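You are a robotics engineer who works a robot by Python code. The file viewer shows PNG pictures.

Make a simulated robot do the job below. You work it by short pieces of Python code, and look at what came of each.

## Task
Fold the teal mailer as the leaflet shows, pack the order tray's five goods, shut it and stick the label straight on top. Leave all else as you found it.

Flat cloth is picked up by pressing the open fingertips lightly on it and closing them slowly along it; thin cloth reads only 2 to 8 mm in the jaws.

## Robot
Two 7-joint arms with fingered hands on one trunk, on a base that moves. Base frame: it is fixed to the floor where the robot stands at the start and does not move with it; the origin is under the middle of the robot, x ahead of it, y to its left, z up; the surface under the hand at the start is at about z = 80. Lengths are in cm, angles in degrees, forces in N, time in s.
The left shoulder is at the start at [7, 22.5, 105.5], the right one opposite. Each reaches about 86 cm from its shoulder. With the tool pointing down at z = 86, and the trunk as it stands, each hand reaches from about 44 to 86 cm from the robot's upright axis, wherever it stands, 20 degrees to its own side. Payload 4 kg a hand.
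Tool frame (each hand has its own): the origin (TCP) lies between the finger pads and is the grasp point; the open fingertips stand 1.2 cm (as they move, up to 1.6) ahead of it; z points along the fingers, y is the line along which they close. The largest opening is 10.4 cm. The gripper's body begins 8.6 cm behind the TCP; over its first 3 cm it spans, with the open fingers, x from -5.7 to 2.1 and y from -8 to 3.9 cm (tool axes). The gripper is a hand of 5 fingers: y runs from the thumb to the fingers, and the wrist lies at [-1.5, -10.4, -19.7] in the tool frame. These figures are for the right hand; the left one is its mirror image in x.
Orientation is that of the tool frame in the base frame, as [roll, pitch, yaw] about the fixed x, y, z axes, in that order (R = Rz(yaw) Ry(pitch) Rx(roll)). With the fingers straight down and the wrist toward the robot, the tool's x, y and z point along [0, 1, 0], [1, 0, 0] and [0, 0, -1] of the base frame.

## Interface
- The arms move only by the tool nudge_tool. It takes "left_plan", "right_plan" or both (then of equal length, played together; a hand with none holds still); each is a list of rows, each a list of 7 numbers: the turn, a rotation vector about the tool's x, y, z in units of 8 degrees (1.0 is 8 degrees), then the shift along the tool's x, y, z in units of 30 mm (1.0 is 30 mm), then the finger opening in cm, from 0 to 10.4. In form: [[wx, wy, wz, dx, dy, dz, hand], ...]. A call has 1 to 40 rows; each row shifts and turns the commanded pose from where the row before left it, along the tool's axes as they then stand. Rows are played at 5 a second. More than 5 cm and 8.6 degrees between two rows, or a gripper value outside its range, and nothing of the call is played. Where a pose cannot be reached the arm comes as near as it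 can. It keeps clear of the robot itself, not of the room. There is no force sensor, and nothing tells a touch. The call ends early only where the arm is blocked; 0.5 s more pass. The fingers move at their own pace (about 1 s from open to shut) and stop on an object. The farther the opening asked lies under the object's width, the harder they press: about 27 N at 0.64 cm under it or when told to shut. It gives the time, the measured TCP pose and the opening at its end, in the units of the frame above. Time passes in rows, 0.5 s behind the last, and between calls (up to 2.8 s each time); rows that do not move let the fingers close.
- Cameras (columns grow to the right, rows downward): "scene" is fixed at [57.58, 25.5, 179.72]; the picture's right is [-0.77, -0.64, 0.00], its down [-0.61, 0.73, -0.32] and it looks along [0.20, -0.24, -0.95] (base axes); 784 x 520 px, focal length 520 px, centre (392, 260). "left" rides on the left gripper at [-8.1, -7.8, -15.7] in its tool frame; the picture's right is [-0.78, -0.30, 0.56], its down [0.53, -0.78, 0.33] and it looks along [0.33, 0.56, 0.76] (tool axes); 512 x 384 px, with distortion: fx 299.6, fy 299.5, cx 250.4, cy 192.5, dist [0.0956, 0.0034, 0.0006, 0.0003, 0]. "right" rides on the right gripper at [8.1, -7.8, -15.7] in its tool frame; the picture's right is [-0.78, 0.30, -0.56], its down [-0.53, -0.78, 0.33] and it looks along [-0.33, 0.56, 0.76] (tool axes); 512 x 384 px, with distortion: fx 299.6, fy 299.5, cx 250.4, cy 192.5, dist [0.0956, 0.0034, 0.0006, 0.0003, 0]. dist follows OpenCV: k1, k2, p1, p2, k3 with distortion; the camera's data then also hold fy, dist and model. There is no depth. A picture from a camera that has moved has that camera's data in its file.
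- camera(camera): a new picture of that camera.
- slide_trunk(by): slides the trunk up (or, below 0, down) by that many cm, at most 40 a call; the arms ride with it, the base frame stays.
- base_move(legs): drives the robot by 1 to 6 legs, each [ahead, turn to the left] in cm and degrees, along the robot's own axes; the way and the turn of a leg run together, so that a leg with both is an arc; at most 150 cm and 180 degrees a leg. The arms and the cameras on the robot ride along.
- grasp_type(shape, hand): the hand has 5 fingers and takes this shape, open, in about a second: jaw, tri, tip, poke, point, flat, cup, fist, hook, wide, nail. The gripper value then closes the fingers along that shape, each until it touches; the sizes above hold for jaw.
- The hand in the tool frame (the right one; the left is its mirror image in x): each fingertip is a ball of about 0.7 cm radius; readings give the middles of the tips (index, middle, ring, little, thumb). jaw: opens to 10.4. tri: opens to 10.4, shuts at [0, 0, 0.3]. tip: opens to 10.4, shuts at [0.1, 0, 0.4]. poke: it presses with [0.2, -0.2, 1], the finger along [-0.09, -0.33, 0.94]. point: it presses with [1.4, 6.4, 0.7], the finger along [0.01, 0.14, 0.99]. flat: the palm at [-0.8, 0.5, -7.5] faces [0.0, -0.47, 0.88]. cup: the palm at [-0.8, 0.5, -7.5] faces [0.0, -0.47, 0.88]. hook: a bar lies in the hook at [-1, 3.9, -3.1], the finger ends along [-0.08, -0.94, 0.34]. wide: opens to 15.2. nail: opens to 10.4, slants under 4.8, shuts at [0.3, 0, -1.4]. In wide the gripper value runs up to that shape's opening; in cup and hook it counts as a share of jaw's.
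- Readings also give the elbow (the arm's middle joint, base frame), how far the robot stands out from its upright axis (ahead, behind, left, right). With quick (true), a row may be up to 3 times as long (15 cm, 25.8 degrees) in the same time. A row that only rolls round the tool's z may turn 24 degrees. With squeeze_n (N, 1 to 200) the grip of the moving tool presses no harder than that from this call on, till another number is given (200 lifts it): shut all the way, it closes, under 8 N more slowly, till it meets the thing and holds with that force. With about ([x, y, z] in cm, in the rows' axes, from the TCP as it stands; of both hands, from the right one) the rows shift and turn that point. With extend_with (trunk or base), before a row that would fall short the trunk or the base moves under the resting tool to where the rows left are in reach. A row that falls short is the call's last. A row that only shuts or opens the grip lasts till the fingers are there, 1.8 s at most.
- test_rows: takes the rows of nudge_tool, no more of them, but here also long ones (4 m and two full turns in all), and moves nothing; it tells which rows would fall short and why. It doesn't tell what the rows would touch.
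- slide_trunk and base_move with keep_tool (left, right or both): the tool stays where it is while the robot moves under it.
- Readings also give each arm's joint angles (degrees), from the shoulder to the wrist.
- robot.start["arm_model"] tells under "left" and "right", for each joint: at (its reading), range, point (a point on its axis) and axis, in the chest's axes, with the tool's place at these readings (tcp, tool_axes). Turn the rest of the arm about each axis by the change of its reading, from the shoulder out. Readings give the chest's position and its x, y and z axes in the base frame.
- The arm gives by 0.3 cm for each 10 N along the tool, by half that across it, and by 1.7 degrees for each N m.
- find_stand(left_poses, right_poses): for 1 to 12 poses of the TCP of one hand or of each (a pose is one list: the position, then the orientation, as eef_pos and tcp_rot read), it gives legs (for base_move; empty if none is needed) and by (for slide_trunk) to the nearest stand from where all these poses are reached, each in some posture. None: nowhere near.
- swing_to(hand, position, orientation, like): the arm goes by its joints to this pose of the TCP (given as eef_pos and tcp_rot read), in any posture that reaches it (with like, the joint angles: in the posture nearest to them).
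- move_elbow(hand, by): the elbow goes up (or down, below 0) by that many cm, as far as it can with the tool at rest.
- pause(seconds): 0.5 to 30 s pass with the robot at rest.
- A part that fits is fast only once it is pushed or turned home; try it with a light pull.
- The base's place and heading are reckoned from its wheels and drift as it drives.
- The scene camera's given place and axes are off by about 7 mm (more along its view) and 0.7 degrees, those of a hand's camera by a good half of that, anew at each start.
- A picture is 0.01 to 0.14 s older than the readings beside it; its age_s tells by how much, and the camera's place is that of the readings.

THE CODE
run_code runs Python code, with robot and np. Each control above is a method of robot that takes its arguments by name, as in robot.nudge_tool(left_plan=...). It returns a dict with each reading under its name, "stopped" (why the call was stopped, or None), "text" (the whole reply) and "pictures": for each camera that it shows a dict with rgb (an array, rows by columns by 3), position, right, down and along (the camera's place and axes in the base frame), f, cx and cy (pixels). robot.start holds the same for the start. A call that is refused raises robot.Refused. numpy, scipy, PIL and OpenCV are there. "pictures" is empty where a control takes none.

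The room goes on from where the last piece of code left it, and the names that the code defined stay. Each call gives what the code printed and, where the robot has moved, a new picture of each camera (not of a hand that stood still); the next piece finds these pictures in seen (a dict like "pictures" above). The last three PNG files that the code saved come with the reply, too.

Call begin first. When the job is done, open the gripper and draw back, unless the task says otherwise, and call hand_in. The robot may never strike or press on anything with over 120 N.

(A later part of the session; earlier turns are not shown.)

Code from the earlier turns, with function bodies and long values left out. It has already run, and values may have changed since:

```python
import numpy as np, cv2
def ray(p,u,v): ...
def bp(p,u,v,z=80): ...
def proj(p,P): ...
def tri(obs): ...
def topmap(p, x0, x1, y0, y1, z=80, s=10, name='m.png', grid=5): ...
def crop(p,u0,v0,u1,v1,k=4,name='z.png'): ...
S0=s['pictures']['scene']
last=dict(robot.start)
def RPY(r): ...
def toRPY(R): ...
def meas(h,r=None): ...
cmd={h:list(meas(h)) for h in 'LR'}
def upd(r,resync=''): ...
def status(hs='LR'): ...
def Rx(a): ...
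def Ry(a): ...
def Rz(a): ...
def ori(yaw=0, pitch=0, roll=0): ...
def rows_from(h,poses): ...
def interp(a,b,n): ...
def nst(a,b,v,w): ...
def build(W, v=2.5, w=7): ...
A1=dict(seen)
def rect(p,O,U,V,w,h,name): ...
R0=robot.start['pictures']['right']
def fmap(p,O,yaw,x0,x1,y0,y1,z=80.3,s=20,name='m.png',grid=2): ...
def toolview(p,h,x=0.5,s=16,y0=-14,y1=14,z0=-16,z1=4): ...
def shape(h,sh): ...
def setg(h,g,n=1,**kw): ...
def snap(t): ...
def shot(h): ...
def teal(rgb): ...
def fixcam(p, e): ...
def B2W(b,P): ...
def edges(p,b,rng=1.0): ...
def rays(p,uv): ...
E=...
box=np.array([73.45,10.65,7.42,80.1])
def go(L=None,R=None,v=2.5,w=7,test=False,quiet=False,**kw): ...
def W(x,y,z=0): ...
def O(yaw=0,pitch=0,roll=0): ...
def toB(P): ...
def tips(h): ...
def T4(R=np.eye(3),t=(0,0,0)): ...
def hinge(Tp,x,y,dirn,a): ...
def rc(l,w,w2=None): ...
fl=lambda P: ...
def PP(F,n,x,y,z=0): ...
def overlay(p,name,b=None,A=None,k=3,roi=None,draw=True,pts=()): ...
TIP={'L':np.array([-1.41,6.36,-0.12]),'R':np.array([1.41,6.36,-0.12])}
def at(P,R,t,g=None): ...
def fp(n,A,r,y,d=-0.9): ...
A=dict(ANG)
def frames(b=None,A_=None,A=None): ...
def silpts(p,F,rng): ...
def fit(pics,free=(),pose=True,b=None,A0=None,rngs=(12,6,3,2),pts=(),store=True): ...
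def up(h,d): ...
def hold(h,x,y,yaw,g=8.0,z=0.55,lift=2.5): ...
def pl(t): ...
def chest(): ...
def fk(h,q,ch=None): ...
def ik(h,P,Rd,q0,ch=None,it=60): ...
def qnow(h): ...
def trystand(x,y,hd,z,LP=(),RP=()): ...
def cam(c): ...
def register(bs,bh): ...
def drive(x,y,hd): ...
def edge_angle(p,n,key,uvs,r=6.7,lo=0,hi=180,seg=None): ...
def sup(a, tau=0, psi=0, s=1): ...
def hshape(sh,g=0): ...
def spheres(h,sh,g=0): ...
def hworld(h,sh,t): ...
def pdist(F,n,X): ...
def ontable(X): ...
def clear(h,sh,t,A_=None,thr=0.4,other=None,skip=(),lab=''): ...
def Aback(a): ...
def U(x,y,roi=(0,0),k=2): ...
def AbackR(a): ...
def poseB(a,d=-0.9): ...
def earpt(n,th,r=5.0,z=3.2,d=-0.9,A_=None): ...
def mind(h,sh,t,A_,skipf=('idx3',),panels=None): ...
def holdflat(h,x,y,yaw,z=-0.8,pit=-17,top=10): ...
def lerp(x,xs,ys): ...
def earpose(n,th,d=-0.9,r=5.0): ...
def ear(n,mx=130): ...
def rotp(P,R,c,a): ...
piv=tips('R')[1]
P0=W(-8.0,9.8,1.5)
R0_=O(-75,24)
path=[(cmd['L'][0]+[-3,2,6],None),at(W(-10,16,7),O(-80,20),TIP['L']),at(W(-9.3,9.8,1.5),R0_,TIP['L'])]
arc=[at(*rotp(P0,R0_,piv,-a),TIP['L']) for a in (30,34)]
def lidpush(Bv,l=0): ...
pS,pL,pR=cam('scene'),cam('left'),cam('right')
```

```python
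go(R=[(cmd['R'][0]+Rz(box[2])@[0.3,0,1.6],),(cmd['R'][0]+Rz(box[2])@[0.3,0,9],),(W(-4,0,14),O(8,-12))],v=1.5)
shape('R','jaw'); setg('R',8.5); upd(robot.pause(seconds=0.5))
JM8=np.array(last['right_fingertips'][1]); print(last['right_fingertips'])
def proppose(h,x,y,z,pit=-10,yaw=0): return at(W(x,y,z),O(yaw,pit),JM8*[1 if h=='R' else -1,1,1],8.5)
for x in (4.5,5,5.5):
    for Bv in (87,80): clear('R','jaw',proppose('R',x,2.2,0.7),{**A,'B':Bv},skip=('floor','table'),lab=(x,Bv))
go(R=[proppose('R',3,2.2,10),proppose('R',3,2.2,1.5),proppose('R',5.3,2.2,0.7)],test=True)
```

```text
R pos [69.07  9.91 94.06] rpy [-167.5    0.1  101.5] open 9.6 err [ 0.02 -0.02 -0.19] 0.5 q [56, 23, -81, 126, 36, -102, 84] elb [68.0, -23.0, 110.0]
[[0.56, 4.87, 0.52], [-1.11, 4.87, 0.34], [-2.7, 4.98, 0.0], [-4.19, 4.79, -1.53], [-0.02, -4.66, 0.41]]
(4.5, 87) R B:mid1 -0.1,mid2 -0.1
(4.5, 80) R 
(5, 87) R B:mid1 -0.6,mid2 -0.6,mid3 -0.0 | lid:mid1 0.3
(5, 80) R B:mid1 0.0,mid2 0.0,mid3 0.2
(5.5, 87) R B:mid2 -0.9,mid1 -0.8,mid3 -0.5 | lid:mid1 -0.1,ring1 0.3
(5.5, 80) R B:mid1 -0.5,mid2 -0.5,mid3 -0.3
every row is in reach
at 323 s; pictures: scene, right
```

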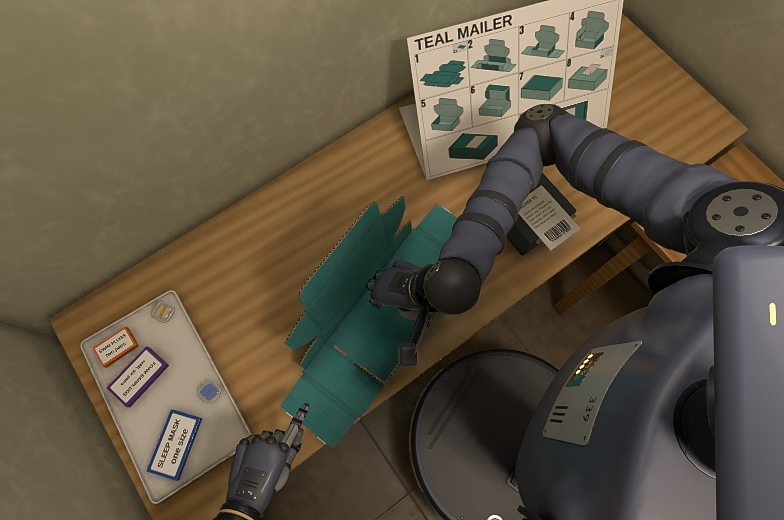

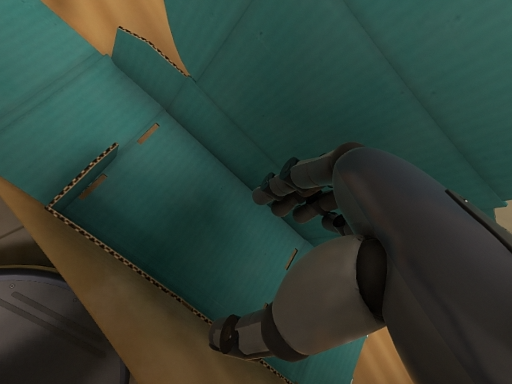

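```python
go(R=[proppose('R',4,2,10),proppose('R',4,2,1.6)],v=1.5,quiet=True)
go(R=[proppose('R',4,2,0.25)],v=0.5,quiet=True)
go(R=[proppose('R',5.2,2,0.25,-13)],v=0.4,w=2)
print(toB(tips('R')))
pS,pL,pR=cam('scene'),cam('left'),cam('right')
fit([pS,pL],['B','lid'],A0={'B':80,'lid':-3}); overlay(pL,'a.png',A=A,k=2)
```

```text
R pos [73.05 13.44 82.48] rpy [-167.8   -0.5   93.4] open 8.48 err [-0.32  0.12  0.55] 1.0 q [49, 17, -88, 103, 25, -87, 88] elb [66.0, -19.0, 106.0]
[[ 5.01  3.82  0.78]
 [ 4.71  2.18  0.83]
 [ 5.08  0.54  1.15]
 [ 5.27 -1.    2.61]
 [-4.73  3.26  2.93]]
box [73.01 10.28  2.08 80.25] {'B': np.float64(78.1), 'lid': np.float64(-2.2)} rms 0.60 {'floor': 21, 'F': 30, 'tuck': 17, 'eFL': 2, 'eBL': 7, 'eBR': 5, 'wL': 14, 'wR': 14, 'oL': 10, 'iL': 32, 'iR': 20, 'eFR': 2, 'oR': 5}
a.png roi (0, 0, 512, 384) k 2
at 327 s; pictures: scene, right, a.png
```

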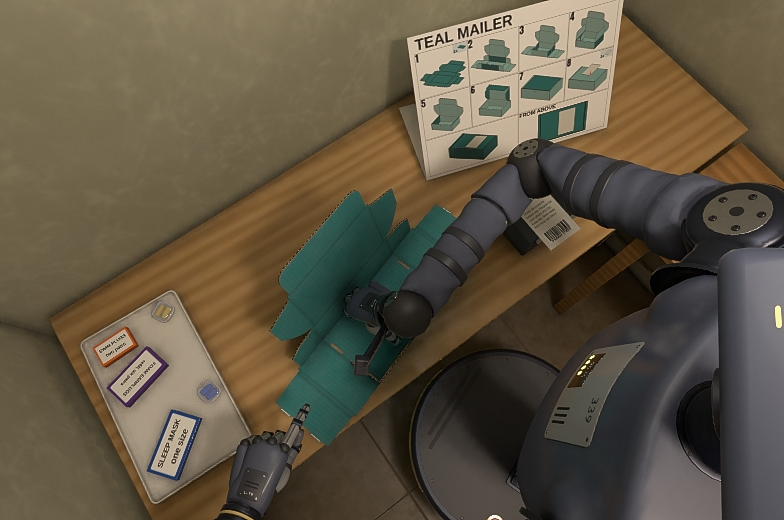

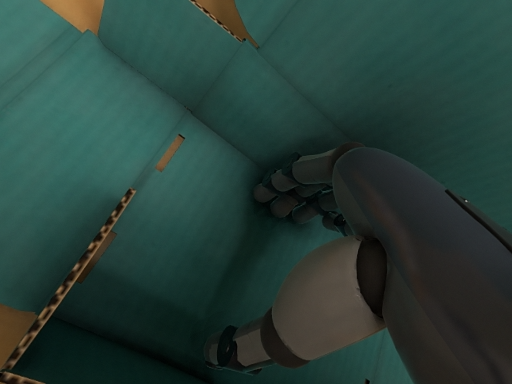

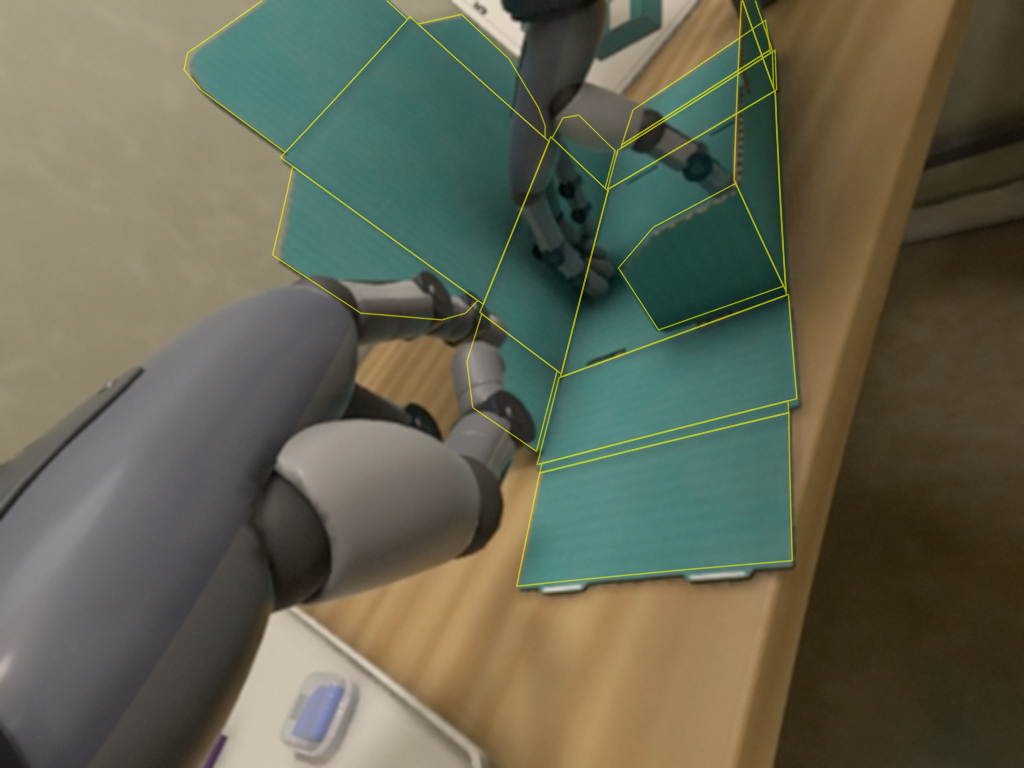

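```python
def earpose(n,th,d=-0.9,r=5.2):
    h=n[2]; s_=1 if h=='L' else -1
    yaw=lerp(th,[0,45,90,135],[-68,-72,-80,-88] if n[1]=='F' else [-95,-88,-75,-76])
    return at(earpt(n,th,r,2.6,d),O(s_*yaw,24),TIP[h])
n='eBL';t0=earpose(n,0,-1.9)
for a in (0,45,90,110,130): clear('L','point',earpose(n,a),{**A,n:a},lab=a,other=('R','jaw',(*meas('R'),8.5)))
path=[(t0[0]+Rz(box[2])@[0,5,1.5],t0[1]),t0]+[earpose(n,a) for a in (0,10,20,30,45)]
if go(L=path,test=True):
    go(L=path[:2],v=2,quiet=True); go(L=path[2:],v=0.8)
    overlay(cam('scene'),'b.png',A={**A,n:45},k=3);overlay(cam('right'),'a.png',A={**A,n:45},k=2)
```

```text
0 L eBL:idx2 -0.4,idx3 -0.4
45 L eBL:idx3 -0.1,idx2 0.2
90 L eBL:idx3 -0.0
110 L eBL:idx3 -0.0
130 L eBL:idx3 0.0
every row is in reach
L pos [77.77 31.73 80.7 ] rpy [156.3   0.3   4.3] open 9.57 err [-0.03  0.22 -0.11] 0.5 q [20, 30, -18, 69, 95, -83, -94] elb [48.0, 48.0, 100.0]
b.png roi (234, 153, 519, 481) k 3
a.png roi (0, 0, 512, 384) k 2
at 333 s; pictures: scene, left, b.png, a.png
```

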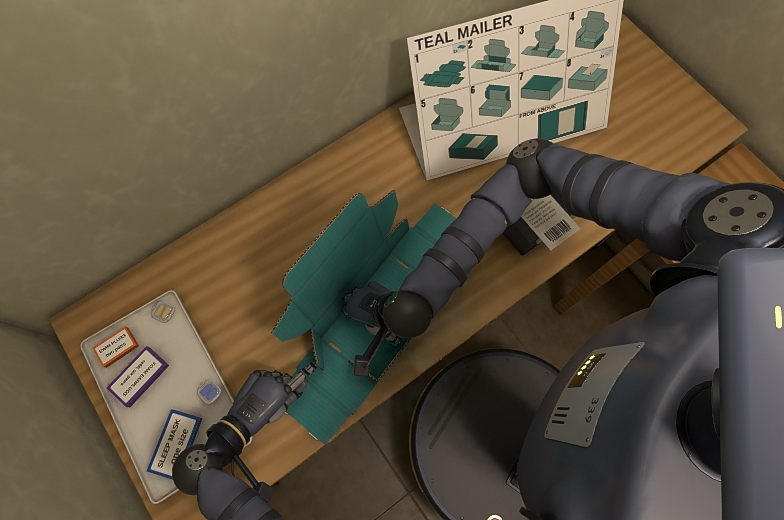

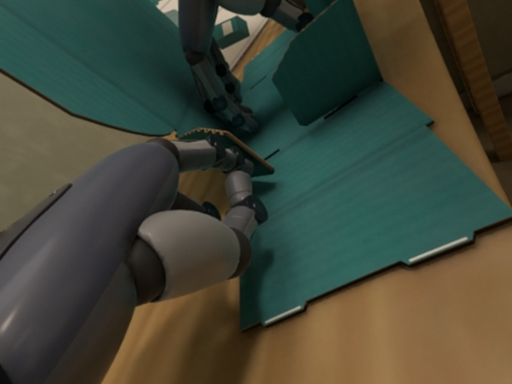

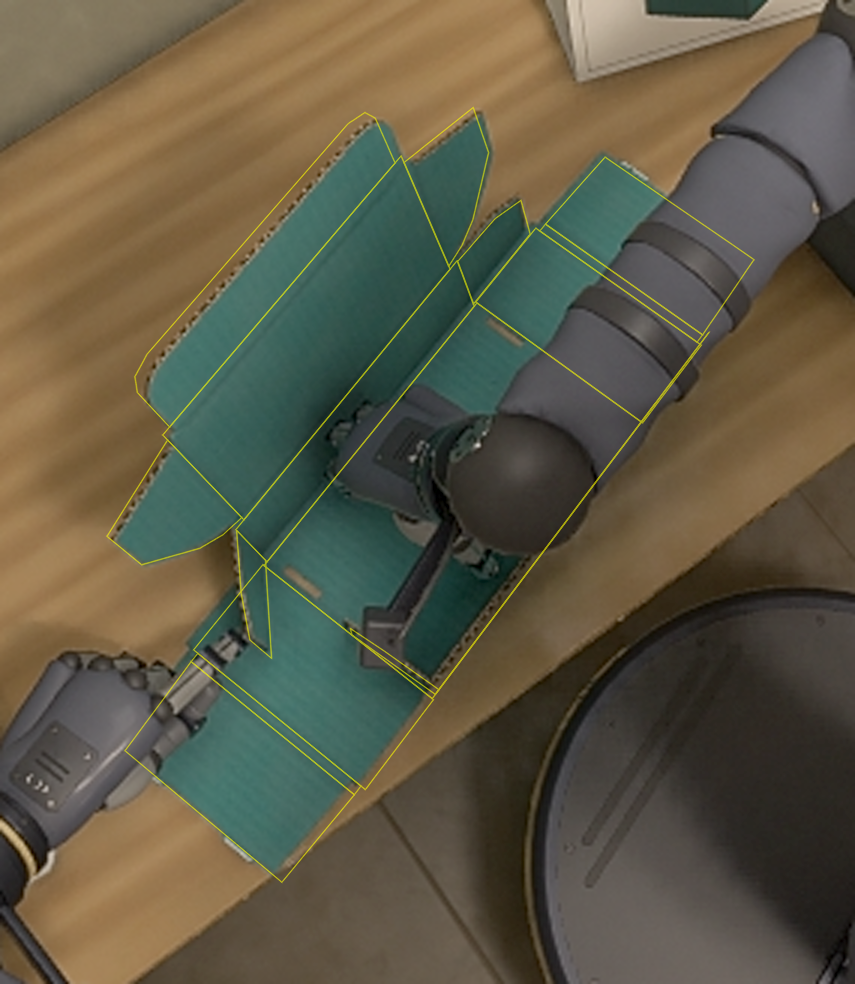

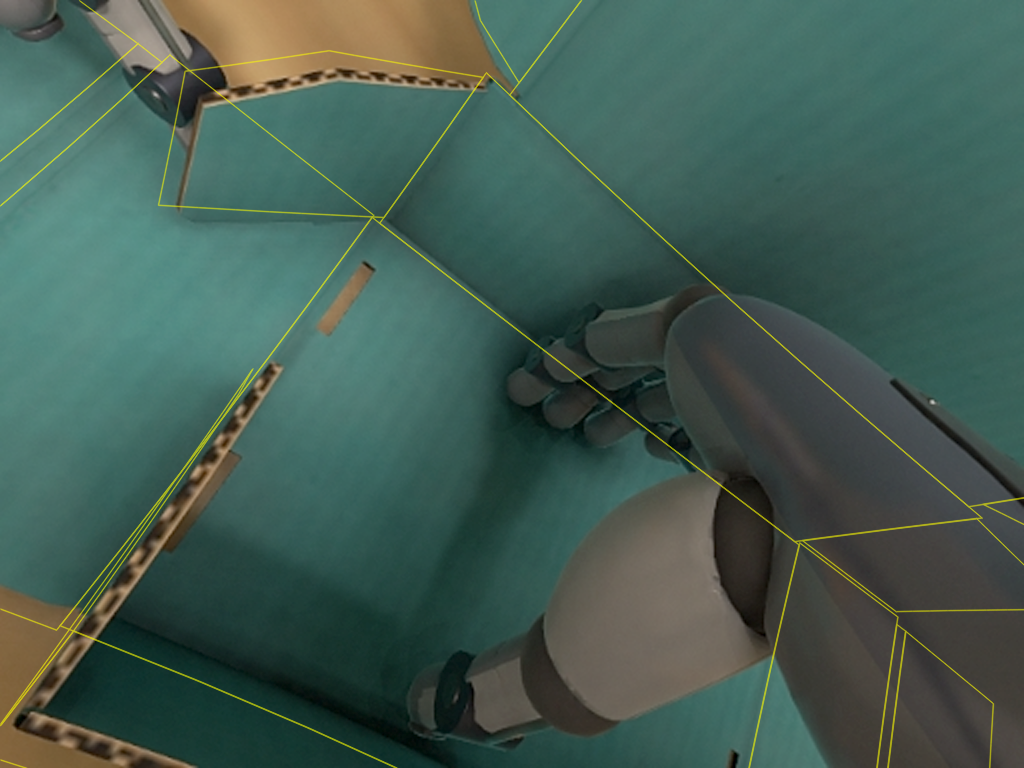

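```python
fit([cam('scene')],['B'],A0={n:45},rngs=(4,2))
go(L=[earpose(n,a) for a in (55,65,75,85,95,105,115,123,130)],v=0.9)
overlay(cam('right'),'c.png',A={**A,n:130},k=1)
go(L=[earpose(n,a) for a in (120,105,90,75,62)],v=1.2,quiet=True)
go(L=(cmd['L'][0]+Rz(box[2])@[-1,5,3],),v=1.5)
A[n]=87
fit([cam('scene'),cam('left')],['B'],rngs=(4,2))
overlay(cam('right'),'b.png',A=A,k=2);overlay(cam('left'),'a.png',A=A,k=2)
```

```text
box [73.59 10.28  1.87 80.25] {'B': np.float64(81.8)} rms 0.51 {'floor': 3, 'F': 10, 'tuck': 17, 'eFL': 1, 'eBL': 3, 'eBR': 4, 'wL': 16, 'wR': 13, 'oL': 8, 'iL': 11, 'iR': 6}
L pos [75.88 24.7  80.84] rpy [156.1   0.1  16.4] open 9.57 err [ 0.13  0.15 -0.03] 0.4 q [7, 28, -18, 88, 88, -65, -79] elb [42.0, 46.0, 98.0]
c.png roi (0, 0, 512, 384) k 1
L pos [75.47 35.5  83.7 ] rpy [155.9   0.    9.2] open 9.57 err [-0.05  0.1  -0.11] 0.4 q [12, 37, -13, 79, 100, -81, -90] elb [44.0, 51.0, 101.0]
box [73.65 10.22  1.94 80.25] {'B': np.float64(81.2)} rms 0.57 {'floor': 8, 'F': 27, 'B': 2, 'tuck': 15, 'eFL': 4, 'eBL': 3, 'eBR': 5, 'wL': 16, 'wR': 13, 'oL': 15, 'iL': 21, 'iR': 17}
b.png roi (0, 0, 512, 384) k 2
a.png roi (0, 0, 512, 384) k 2
at 340 s; pictures: scene, left, c.png, b.png, a.png
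```

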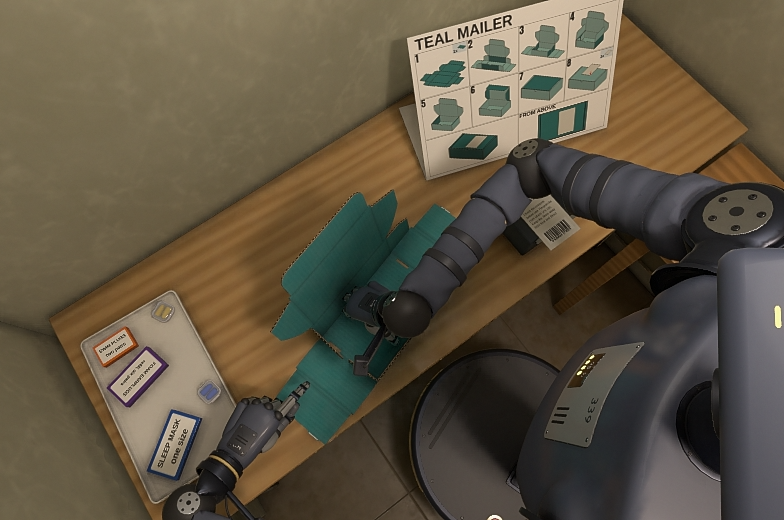

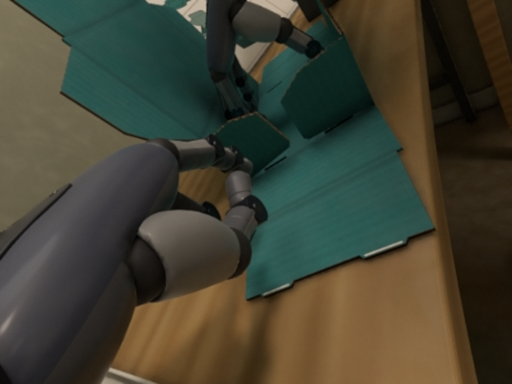

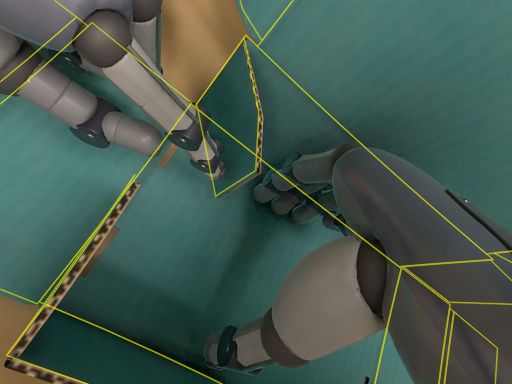

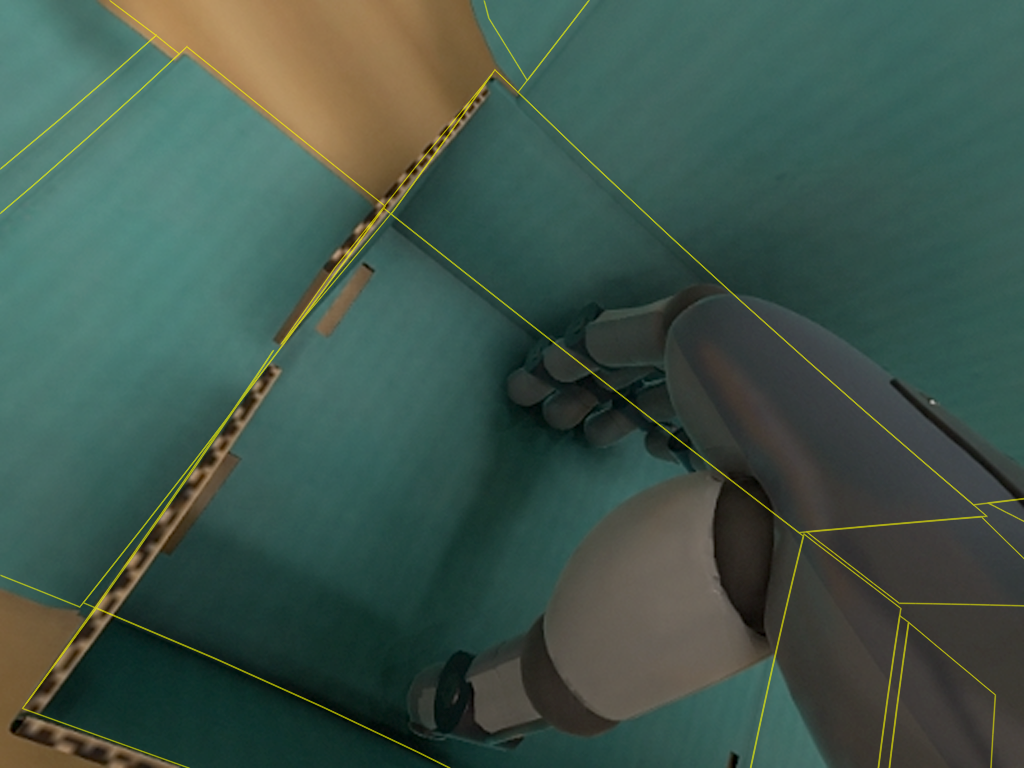

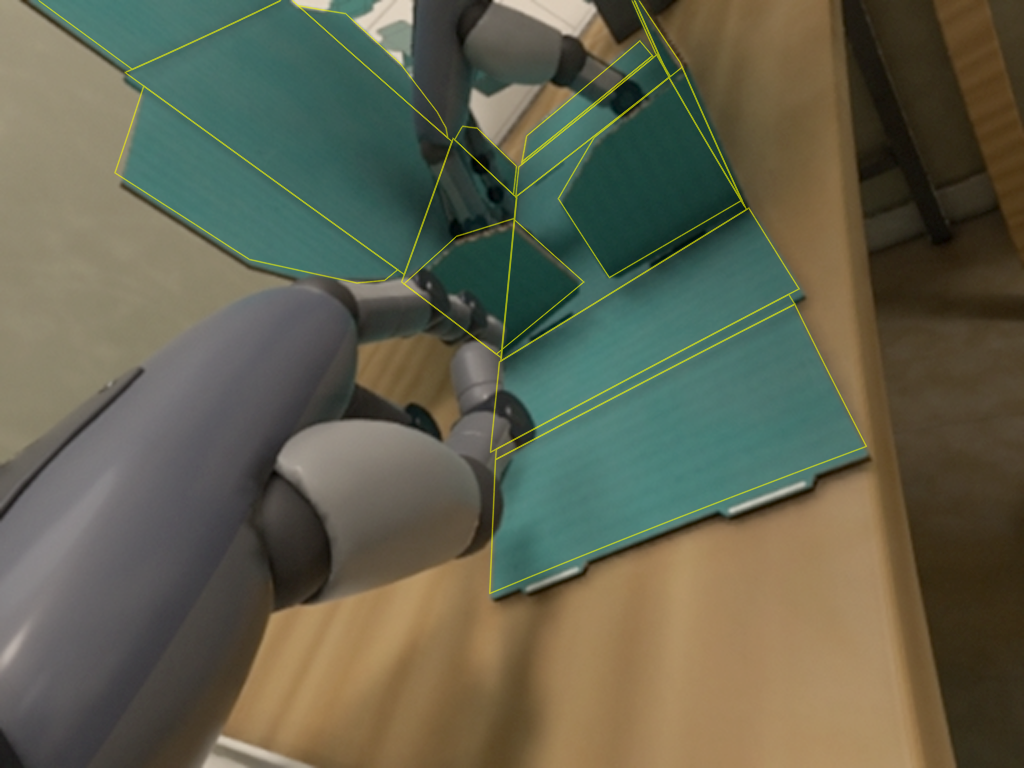

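```python
def fx(p,h): return fixcam(p,E[h])
S0c=fx(S0,'S'); R0c=fx(R0,'R') if isinstance(R0,dict) else fx(robot.start['pictures']['right'],'R'); R1c=fx(A1['right'],'R')
crop(S0,480,160,600,265,8,'a.png'); crop(robot.start['pictures']['right'],170,150,330,310,6,'b.png'); crop(A1['right'],130,190,255,315,7,'c.png')
```

```text
at 340 s; pictures: a.png, b.png, c.png
```

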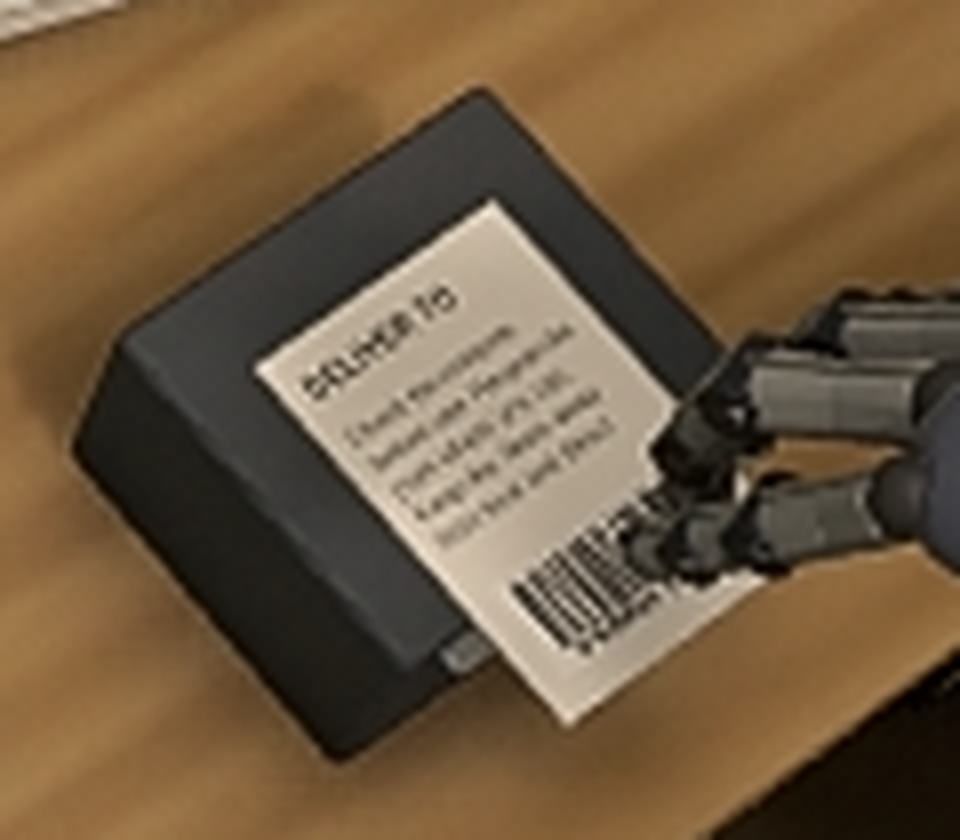

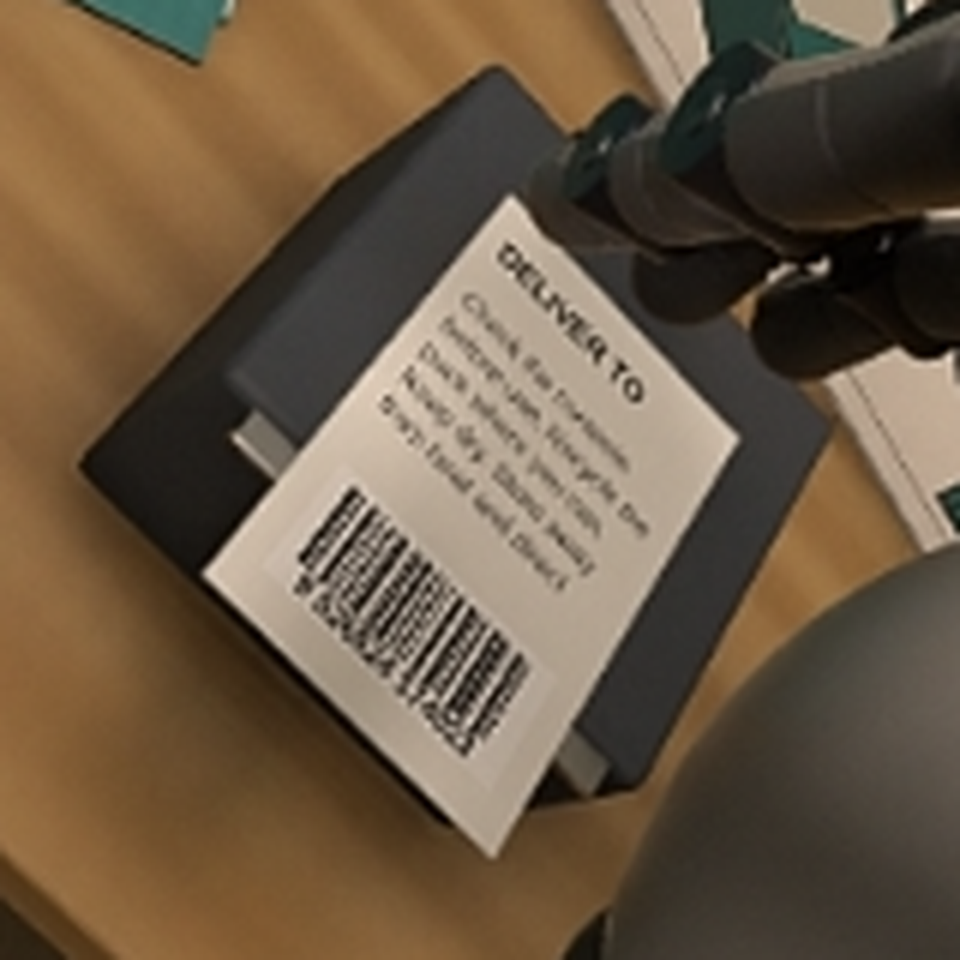

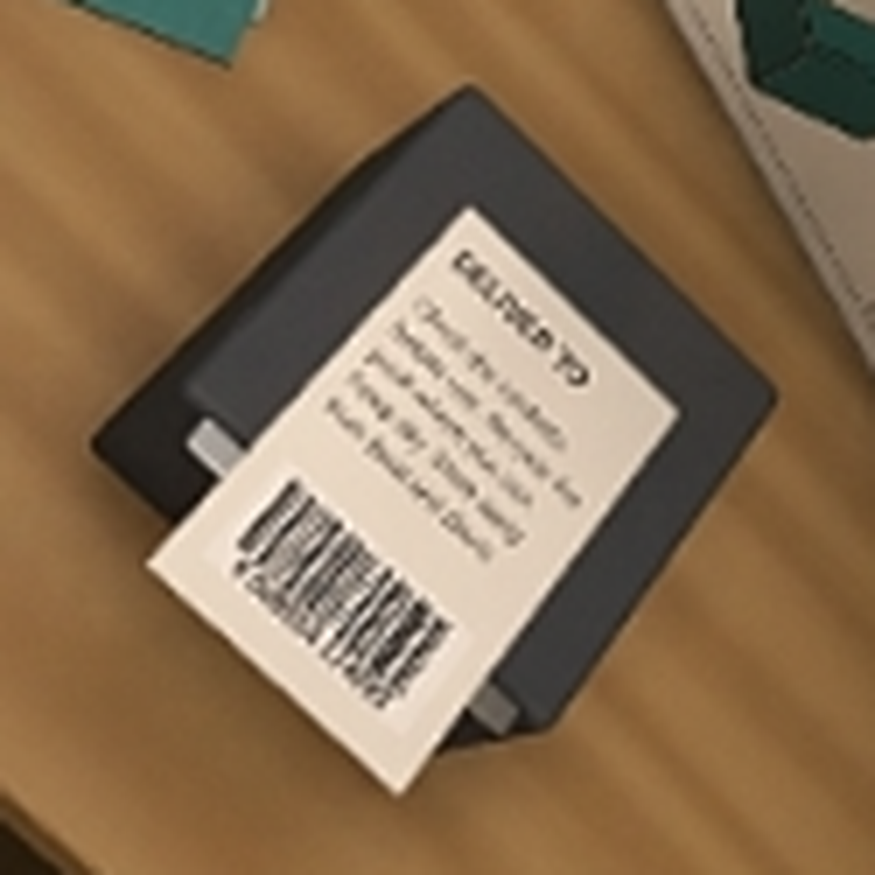

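```python
a_=lambda x,y:(S0c,*U(x,y,(480,160),8)); b_=lambda x,y:(R0c,*U(x,y,(170,150),6)); c_=lambda x,y:(R1c,*U(x,y,(130,190),7))
LB={'TL':tri([a_(253,368),b_(512,195),c_(469,206)]),'TR':tri([a_(493,197),b_(741,438),c_(681,412)]),'BL':tri([a_(568,728),b_(203,574),c_(146,564)]),'BR':tri([b_(494,860),c_(398,797)])}
DS={'tl':tri([a_(122,338),b_(497,62),c_(470,83)]),'tr':tri([a_(482,84),b_(835,425),c_(780,398)]),'fl':tri([a_(402,672),b_(228,378),c_(182,392)]),'bottom':tri([a_(338,768),b_(78,465),c_(88,443)]),'lip':tri([a_(448,668),b_(230,437),c_(186,442)])}
for k,v in {**LB,**DS}.items(): print(k,v)
```

```text
TL (array([ 66.9 , -21.22,  87.29]), [0.11, 0.03, 0.11])
TR (array([ 65.01, -28.62,  87.35]), [0.2, 0.08, 0.12])
BL (array([ 55.76, -18.27,  87.51]), [0.08, 0.05, 0.04])
BR (array([ 53.82, -25.53,  87.54]), [0.03, 0.03])
tl (array([ 69.85, -19.8 ,  87.24]), [0.15, 0.08, 0.08])
tr (array([ 67.  , -31.23,  87.09]), [0.18, 0.1, 0.16])
fl (array([ 59.59, -17.29,  86.86]), [0.06, 0.05, 0.11])
bottom (array([ 59.46, -17.02,  80.49]), [0.09, 0.07, 0.03])
lip (array([ 58.73, -17.99,  86.66]), [0.22, 0.11, 0.14])
at 340 s; pictures: none, as the robot has not moved
```

```python
DC=np.array([62.2,-24.1,80.]); DR=Rz(-14.5)
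LO=np.array([84.7,-18.6,80.]); LU=np.array([-22.6,-37,0]);LU/=np.linalg.norm(LU); LV=np.array([12.7,-7.9,26.3]);LV-=LU*(LU@LV);LV/=np.linalg.norm(LV)
def obst(X,r):
    Q=(X-DC)@DR; d1=np.linalg.norm(np.maximum(np.abs(Q-[-0.4,0,3.75])-[7.4,6.1,3.75],0),axis=1)-r
    Q=X-LO; a=np.clip(Q@LU,0,43);b=np.clip(Q@LV,0,30.3); d2=np.linalg.norm(Q-a[:,None]*LU-b[:,None]*LV,axis=1)-r
    return d1,d2
_clear=clear
def clear(h,sh,t,A_=None,**k):
    nm,X,r=hworld(h,sh,t); d1,d2=obst(X,r); lab=str(k.pop('lab',''))
    if d1.min()<2: lab+=' DISP %s %.1f'%(nm[d1.argmin()],d1.min())
    if d2.min()<3: lab+=' LEAF %s %.1f'%(nm[d2.argmin()],d2.min())
    _clear(h,sh,t,A_,lab=lab,**k)
def earpose(n,th,d=-0.9,r=5.2,pit=12):
    h=n[2]; s_=1 if h=='L' else -1
    yaw=lerp(th,[0,45,90,135],[-60,-66,-78,-88] if n[1]=='F' else [-88,-82,-70,-72])
    return at(earpt(n,th,r,2.6,d),O(s_*yaw,pit),TIP[h])
TIP['R']=np.array([1.38,6.3,-0.1])
tL=proppose('L',5.2,-2,0.7,-13)
for n in ('eFR','eBR'):
    for a in (0,45,90,110,130): clear('R','point',earpose(n,a),{**A,'B':79,'F':83,n:a,**({'eFR':87} if n=='eBR' else {})},lab=(n,a),other=('L','jaw',tL))
clear('L','jaw',tL,{**A,'B':79})
```

```text
('eFR', 0) DISP thenar 1.7 R eFR:idx2 -0.2,idx3 -0.2
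('eFR', 45) R eFR:idx3 -0.1,idx2 0.1
('eFR', 90) R eFR:idx3 -0.1,idx2 0.3
('eFR', 110) R eFR:idx3 -0.0
('eFR', 130) R eFR:idx3 0.0
('eBR', 0) LEAF wrist 1.0 R eBR:idx2 -0.6,idx3 -0.5
('eBR', 45) R eBR:idx3 -0.1,idx2 -0.1
('eBR', 90) R eBR:idx3 -0.1,idx2 0.3
('eBR', 110) R eBR:idx3 -0.0
('eBR', 130) R eBR:idx3 0.0
 L floor:mid3 -0.1,idx3 -0.0,ring3 0.3 | B:mid1 -0.3,mid2 -0.3,mid3 -0.0 | table:mid3 0.2
at 340 s; pictures: none, as the robot has not moved
```

```python
def earpose(n,th,d=-0.9,r=5.3,pit=12):
    h=n[2]; s_=1 if h=='L' else -1
    yaw=lerp(th,[0,45,90,135],[-60,-66,-78,-88] if n[1]=='F' else [-72,-76,-70,-72])
    return at(earpt(n,th,r,2.6,d),O(s_*yaw,pit),TIP[h])
go(R=[proppose('R',4.0,2,0.7,-10),proppose('R',3.6,2,2.5,-10),proppose('R',3,2,11,-10),(W(-6,-14,17),O(45,5))],v=1.5)
shape('R','point'); shape('L','jaw'); setg('L',8.5)
pS,pL,pR=cam('scene'),cam('left'),cam('right')
fit([pS,pL,pR],['B','lid','F'],A0={'B':86},rngs=(6,3,2)); overlay(pS,'b.png',A=A,k=3);overlay(pR,'a.png',A=A,k=2)
path=[(W(-3,18,14),O(-35,5)),proppose('L',3,-1,11,-10,-3),proppose('L',3.6,-1,1.6,-10,-3)]
go(L=path,test=True)
for t in path: clear('L','jaw',(t[0],t[1],8.5),other=('R','point',(*meas('R'),0)))
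```

```text
R pos [69.15 -0.85 96.23] rpy [177.9  -1.1 129. ] open 8.55 err [0. 0. 0.] 0.0 q [58, 61, -86, 144, 30, -64, 57] elb [59.0, -40.0, 117.0]
Traceback (most recent call last):
  File "code71", line 6, in <module>
    go(R=[proppose('R',4.0,2,0.7,-10),proppose('R',3.6,2,2.5,-10),proppose('R',3,2,11,-10),(W(-6,-14,17),O(45,5))],v=1.5)
    ~~^^^^^^^^^^^^^^^^^^^^^^^^^^^^^^^^^^^^^^^^^^^^^^^^^^^^^^^^^^^^^^^^^^^^^^^^^^^^^^^^^^^^^^^^^^^^^^^^^^^^^^^^^^^^^^^^^^^
  File "code13", line 25, in go
    if bad: raise RuntimeError('move ended early')
            ^^^^^^^^^^^^^^^^^^^^^^^^^^^^^^^^^^^^^^
RuntimeError: move ended early
at 344 s; pictures: scene, right
```

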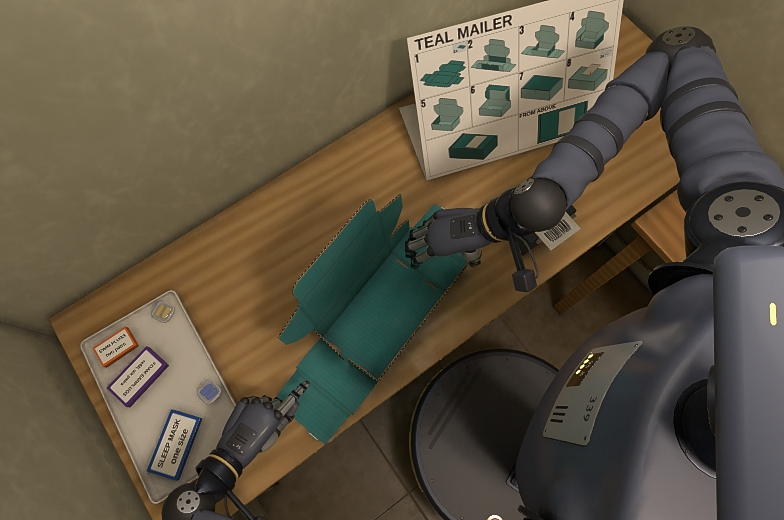

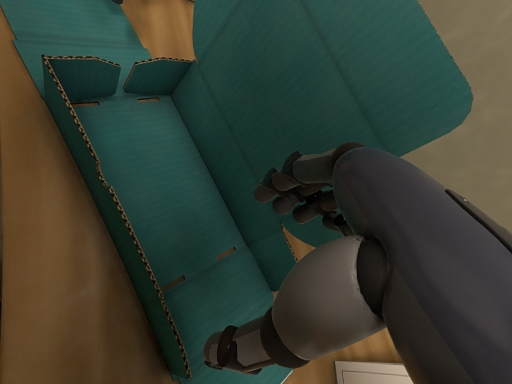

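```python
def mv(L=None,R=None,**k):
    import io,contextlib
    f=io.StringIO()
    with contextlib.redirect_stdout(f): ok=go(L=L,R=R,test=True,v=k.get('v',2.5),w=k.get('w',7))
    if not ok: print(f.getvalue()); raise RuntimeError('not in reach')
    return go(L=L,R=R,**k)
shape('R','point'); shape('L','jaw'); setg('L',8.5)
mv(R=at(W(-2,-18,13),O(62,8),TIP['R']))
pS,pL,pR=cam('scene'),cam('left'),cam('right')
fit([pS,pL,pR],['B','lid','F'],A0={'B':86},rngs=(6,3,2)); overlay(pS,'b.png',A=A,k=3);overlay(pR,'a.png',A=A,k=2)
path=[(W(-2,22,12),O(-50,10)),(W(-3,14,14),O(-25,0)),proppose('L',3,-1,11,-10,-3),proppose('L',3.6,-1,1.6,-10,-3)]
go(L=path,test=True)
for t in path: clear('L','jaw',(t[0],t[1],8.5),other=('R','point',(*meas('R'),0)))
```

```text
R pos [ 70.72 -14.23  92.04] rpy [171.9  -0.3 153.8] open 9.62 err [-0.05 -0.2  -0.23] 0.3 q [60, 87, -95, 126, 96, -22, -37] elb [47.0, -46.0, 124.0]
box [73.68 10.18  2.   80.25] {'B': np.float64(87.5), 'lid': np.float64(-3.4), 'F': np.float64(86.7)} rms 0.60 {'floor': 16, 'F': 37, 'B': 2, 'tuck': 17, 'eFL': 4, 'eFR': 12, 'eBL': 7, 'eBR': 5, 'wL': 18, 'wR': 12, 'oL': 18, 'iL': 20, 'oR': 6, 'iR': 41}
b.png roi (237, 157, 517, 478) k 3
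a.png roi (0, 0, 512, 384) k 2
every row is in reach
 L 
 L 
 L 
 L F:th2 0.2
at 350 s; pictures: scene, right, left, b.png, a.png
```

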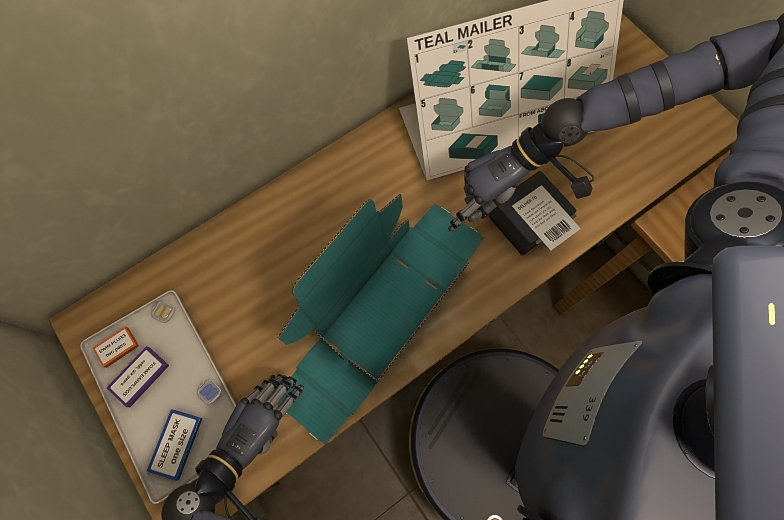

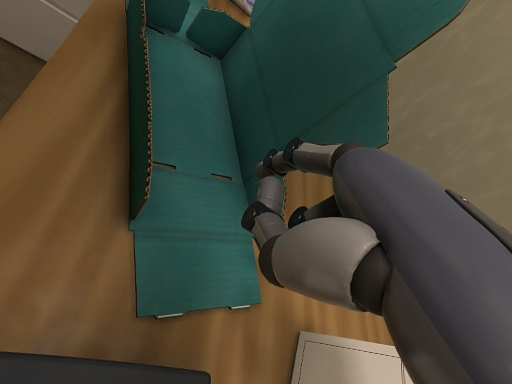

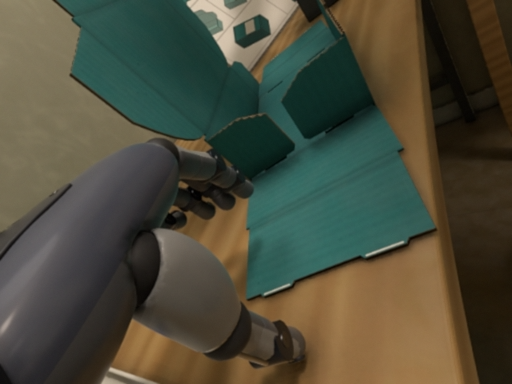

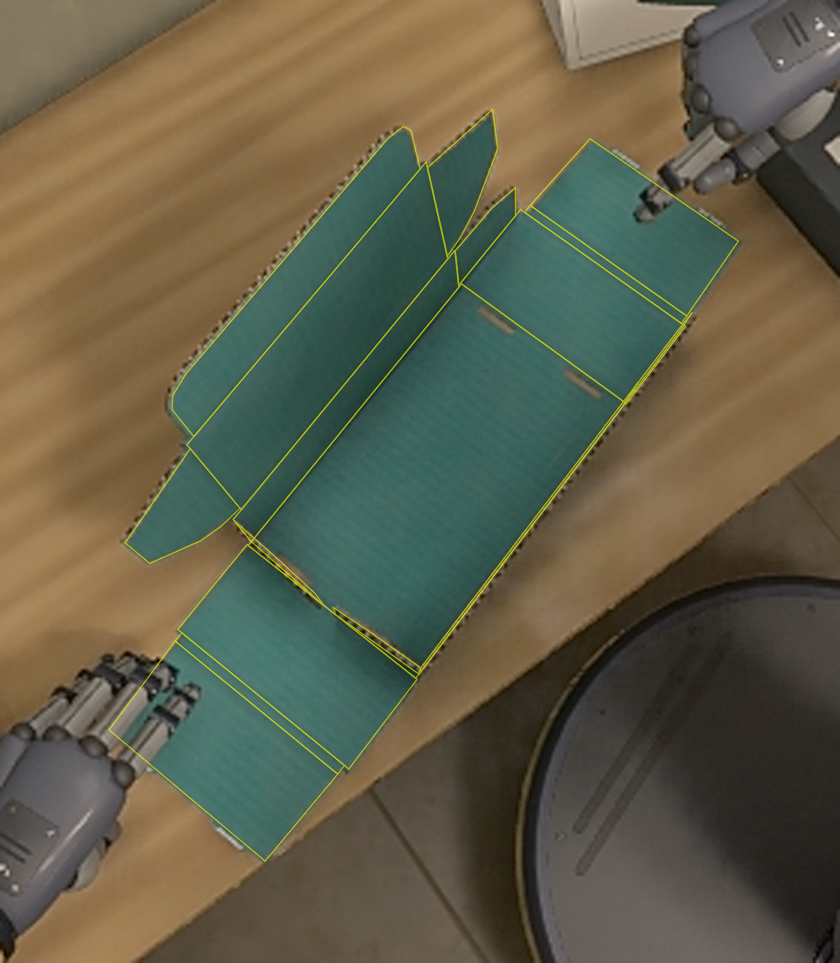

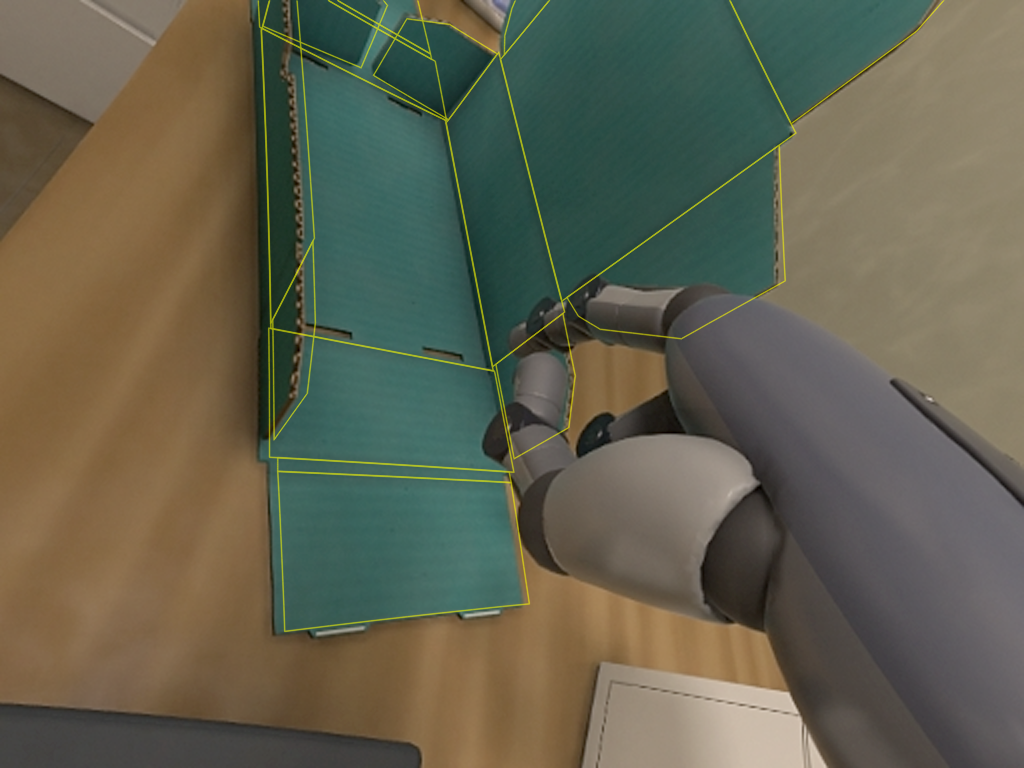

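```python
box[0]-=0.12
path=[(W(-2,22,12),O(-50,10)),(W(-3,14,14),O(-25,0)),proppose('L',3.9,-1,11,-12,0)]
mv(L=path,v=2.5,quiet=True)
mv(L=proppose('L',4.0,-1,1.5,-12,0),v=1.2,quiet=True)
setg('L',10.4,2)
go(L=up('L',-1.25),v=0.5)
print(toB(tips('L')))
pS,pL,pR=cam('scene'),cam('left'),cam('right')
fit([pS,pR],['B','lid','F'],A0={'B':80,'F':82},rngs=(6,3,2)); overlay(pR,'a.png',A=A,k=2)
```

```text
L pos [73.16  8.05 82.47] rpy [-169.5    0.1   92. ] open 10.21 err [0.22 0.   0.62] 1.5 q [20, 7, -58, 103, 0, -93, 56] elb [50.0, 34.0, 96.0]
[[ 5.19 -2.71  0.91]
 [ 5.2  -1.02  0.89]
 [ 5.42  0.61  1.1 ]
 [ 5.5   2.2   3.02]
 [-6.31 -2.17  3.06]]
box [73.54 10.2   1.75 80.25] {'B': np.float64(82.3), 'lid': np.float64(-1.0), 'F': np.float64(81.7)} rms 0.62 {'F': 14, 'B': 2, 'tuck': 16, 'eFL': 1, 'eFR': 5, 'eBL': 4, 'eBR': 7, 'wL': 16, 'wR': 13, 'oL': 11, 'iL': 15, 'iR': 25, 'floor': 11, 'oR': 4}
a.png roi (0, 0, 512, 384) k 2
at 358 s; pictures: scene, left, a.png
```

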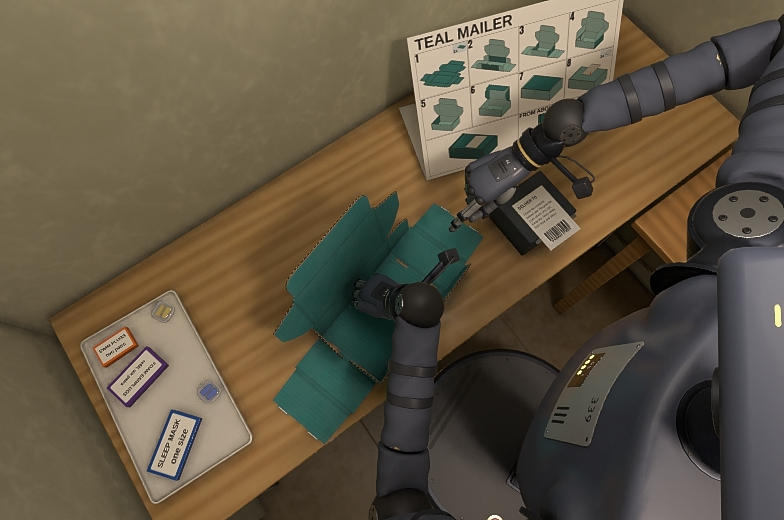

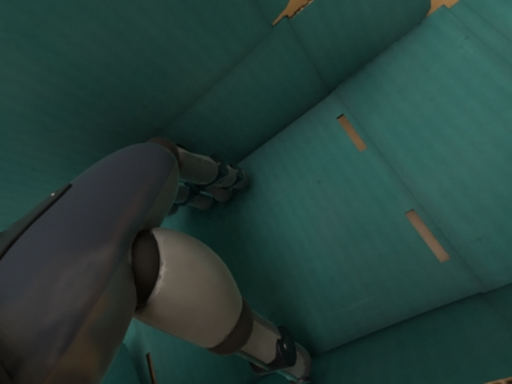

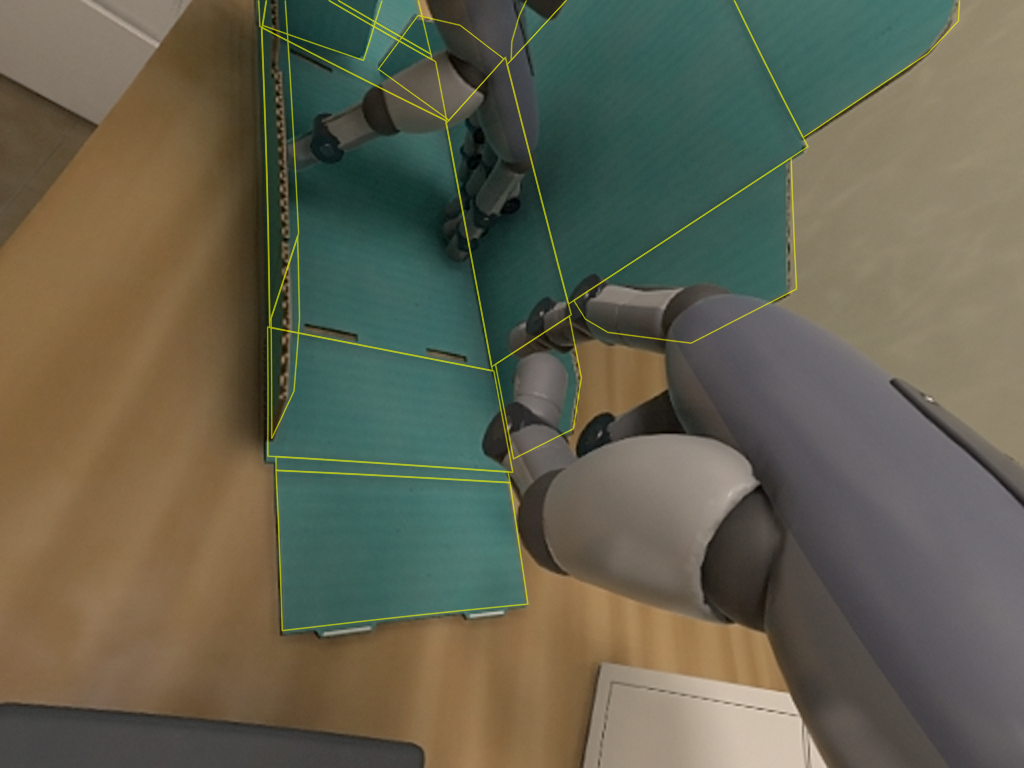

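```python
A['F']=80.5; TIP['R']=np.array(last['right_fingertips'][0]); print(TIP['R'])
n='eFR';t0=earpose(n,0,-2.0)
oth=('L','jaw',(*meas('L'),10.4))
for a in (0,45,90,110,130): clear('R','point',earpose(n,a),{**A,n:a},lab=a,other=oth)
pre=[(t0[0]+[0,0,8],t0[1]),t0]
for t in pre: clear('R','point',t,other=oth)
mv(R=pre,v=1.8)
mv(R=[earpose(n,a) for a in (0,10,20,30,45)],v=0.8)
overlay(cam('scene'),'b.png',A={**A,n:45},k=3);overlay(cam('left'),'a.png',A={**A,n:45},k=2)
```

```text
[1.42 6.2  0.  ]
0 DISP thenar 1.6 R eFR:idx2 -0.3,idx3 -0.3
45 R eFR:idx3 -0.1,idx2 0.0
90 R eFR:idx3 -0.1,idx2 0.3
110 R eFR:idx3 -0.1,idx2 0.4
130 R eFR:idx3 -0.1
 R 
 DISP thenar 1.3 R 
R pos [ 62.93 -12.3   81.01] rpy [168.3  -0.1 151.7] open 9.62 err [-0.24  0.04 -0.19] 0.3 q [14, 79, -74, 121, 13, -2, 28] elb [46.0, -45.0, 119.0]
R pos [ 68.45 -11.46  82.06] rpy [167.9   0.1 157.8] open 9.62 err [-0.37 -0.06  0.02] 0.2 q [70, 72, -126, 114, 17, 4, 33] elb [54.0, -44.0, 122.0]
b.png roi (237, 155, 518, 478) k 3
a.png roi (0, 0, 512, 384) k 2
at 364 s; pictures: scene, right, b.png, a.png
```

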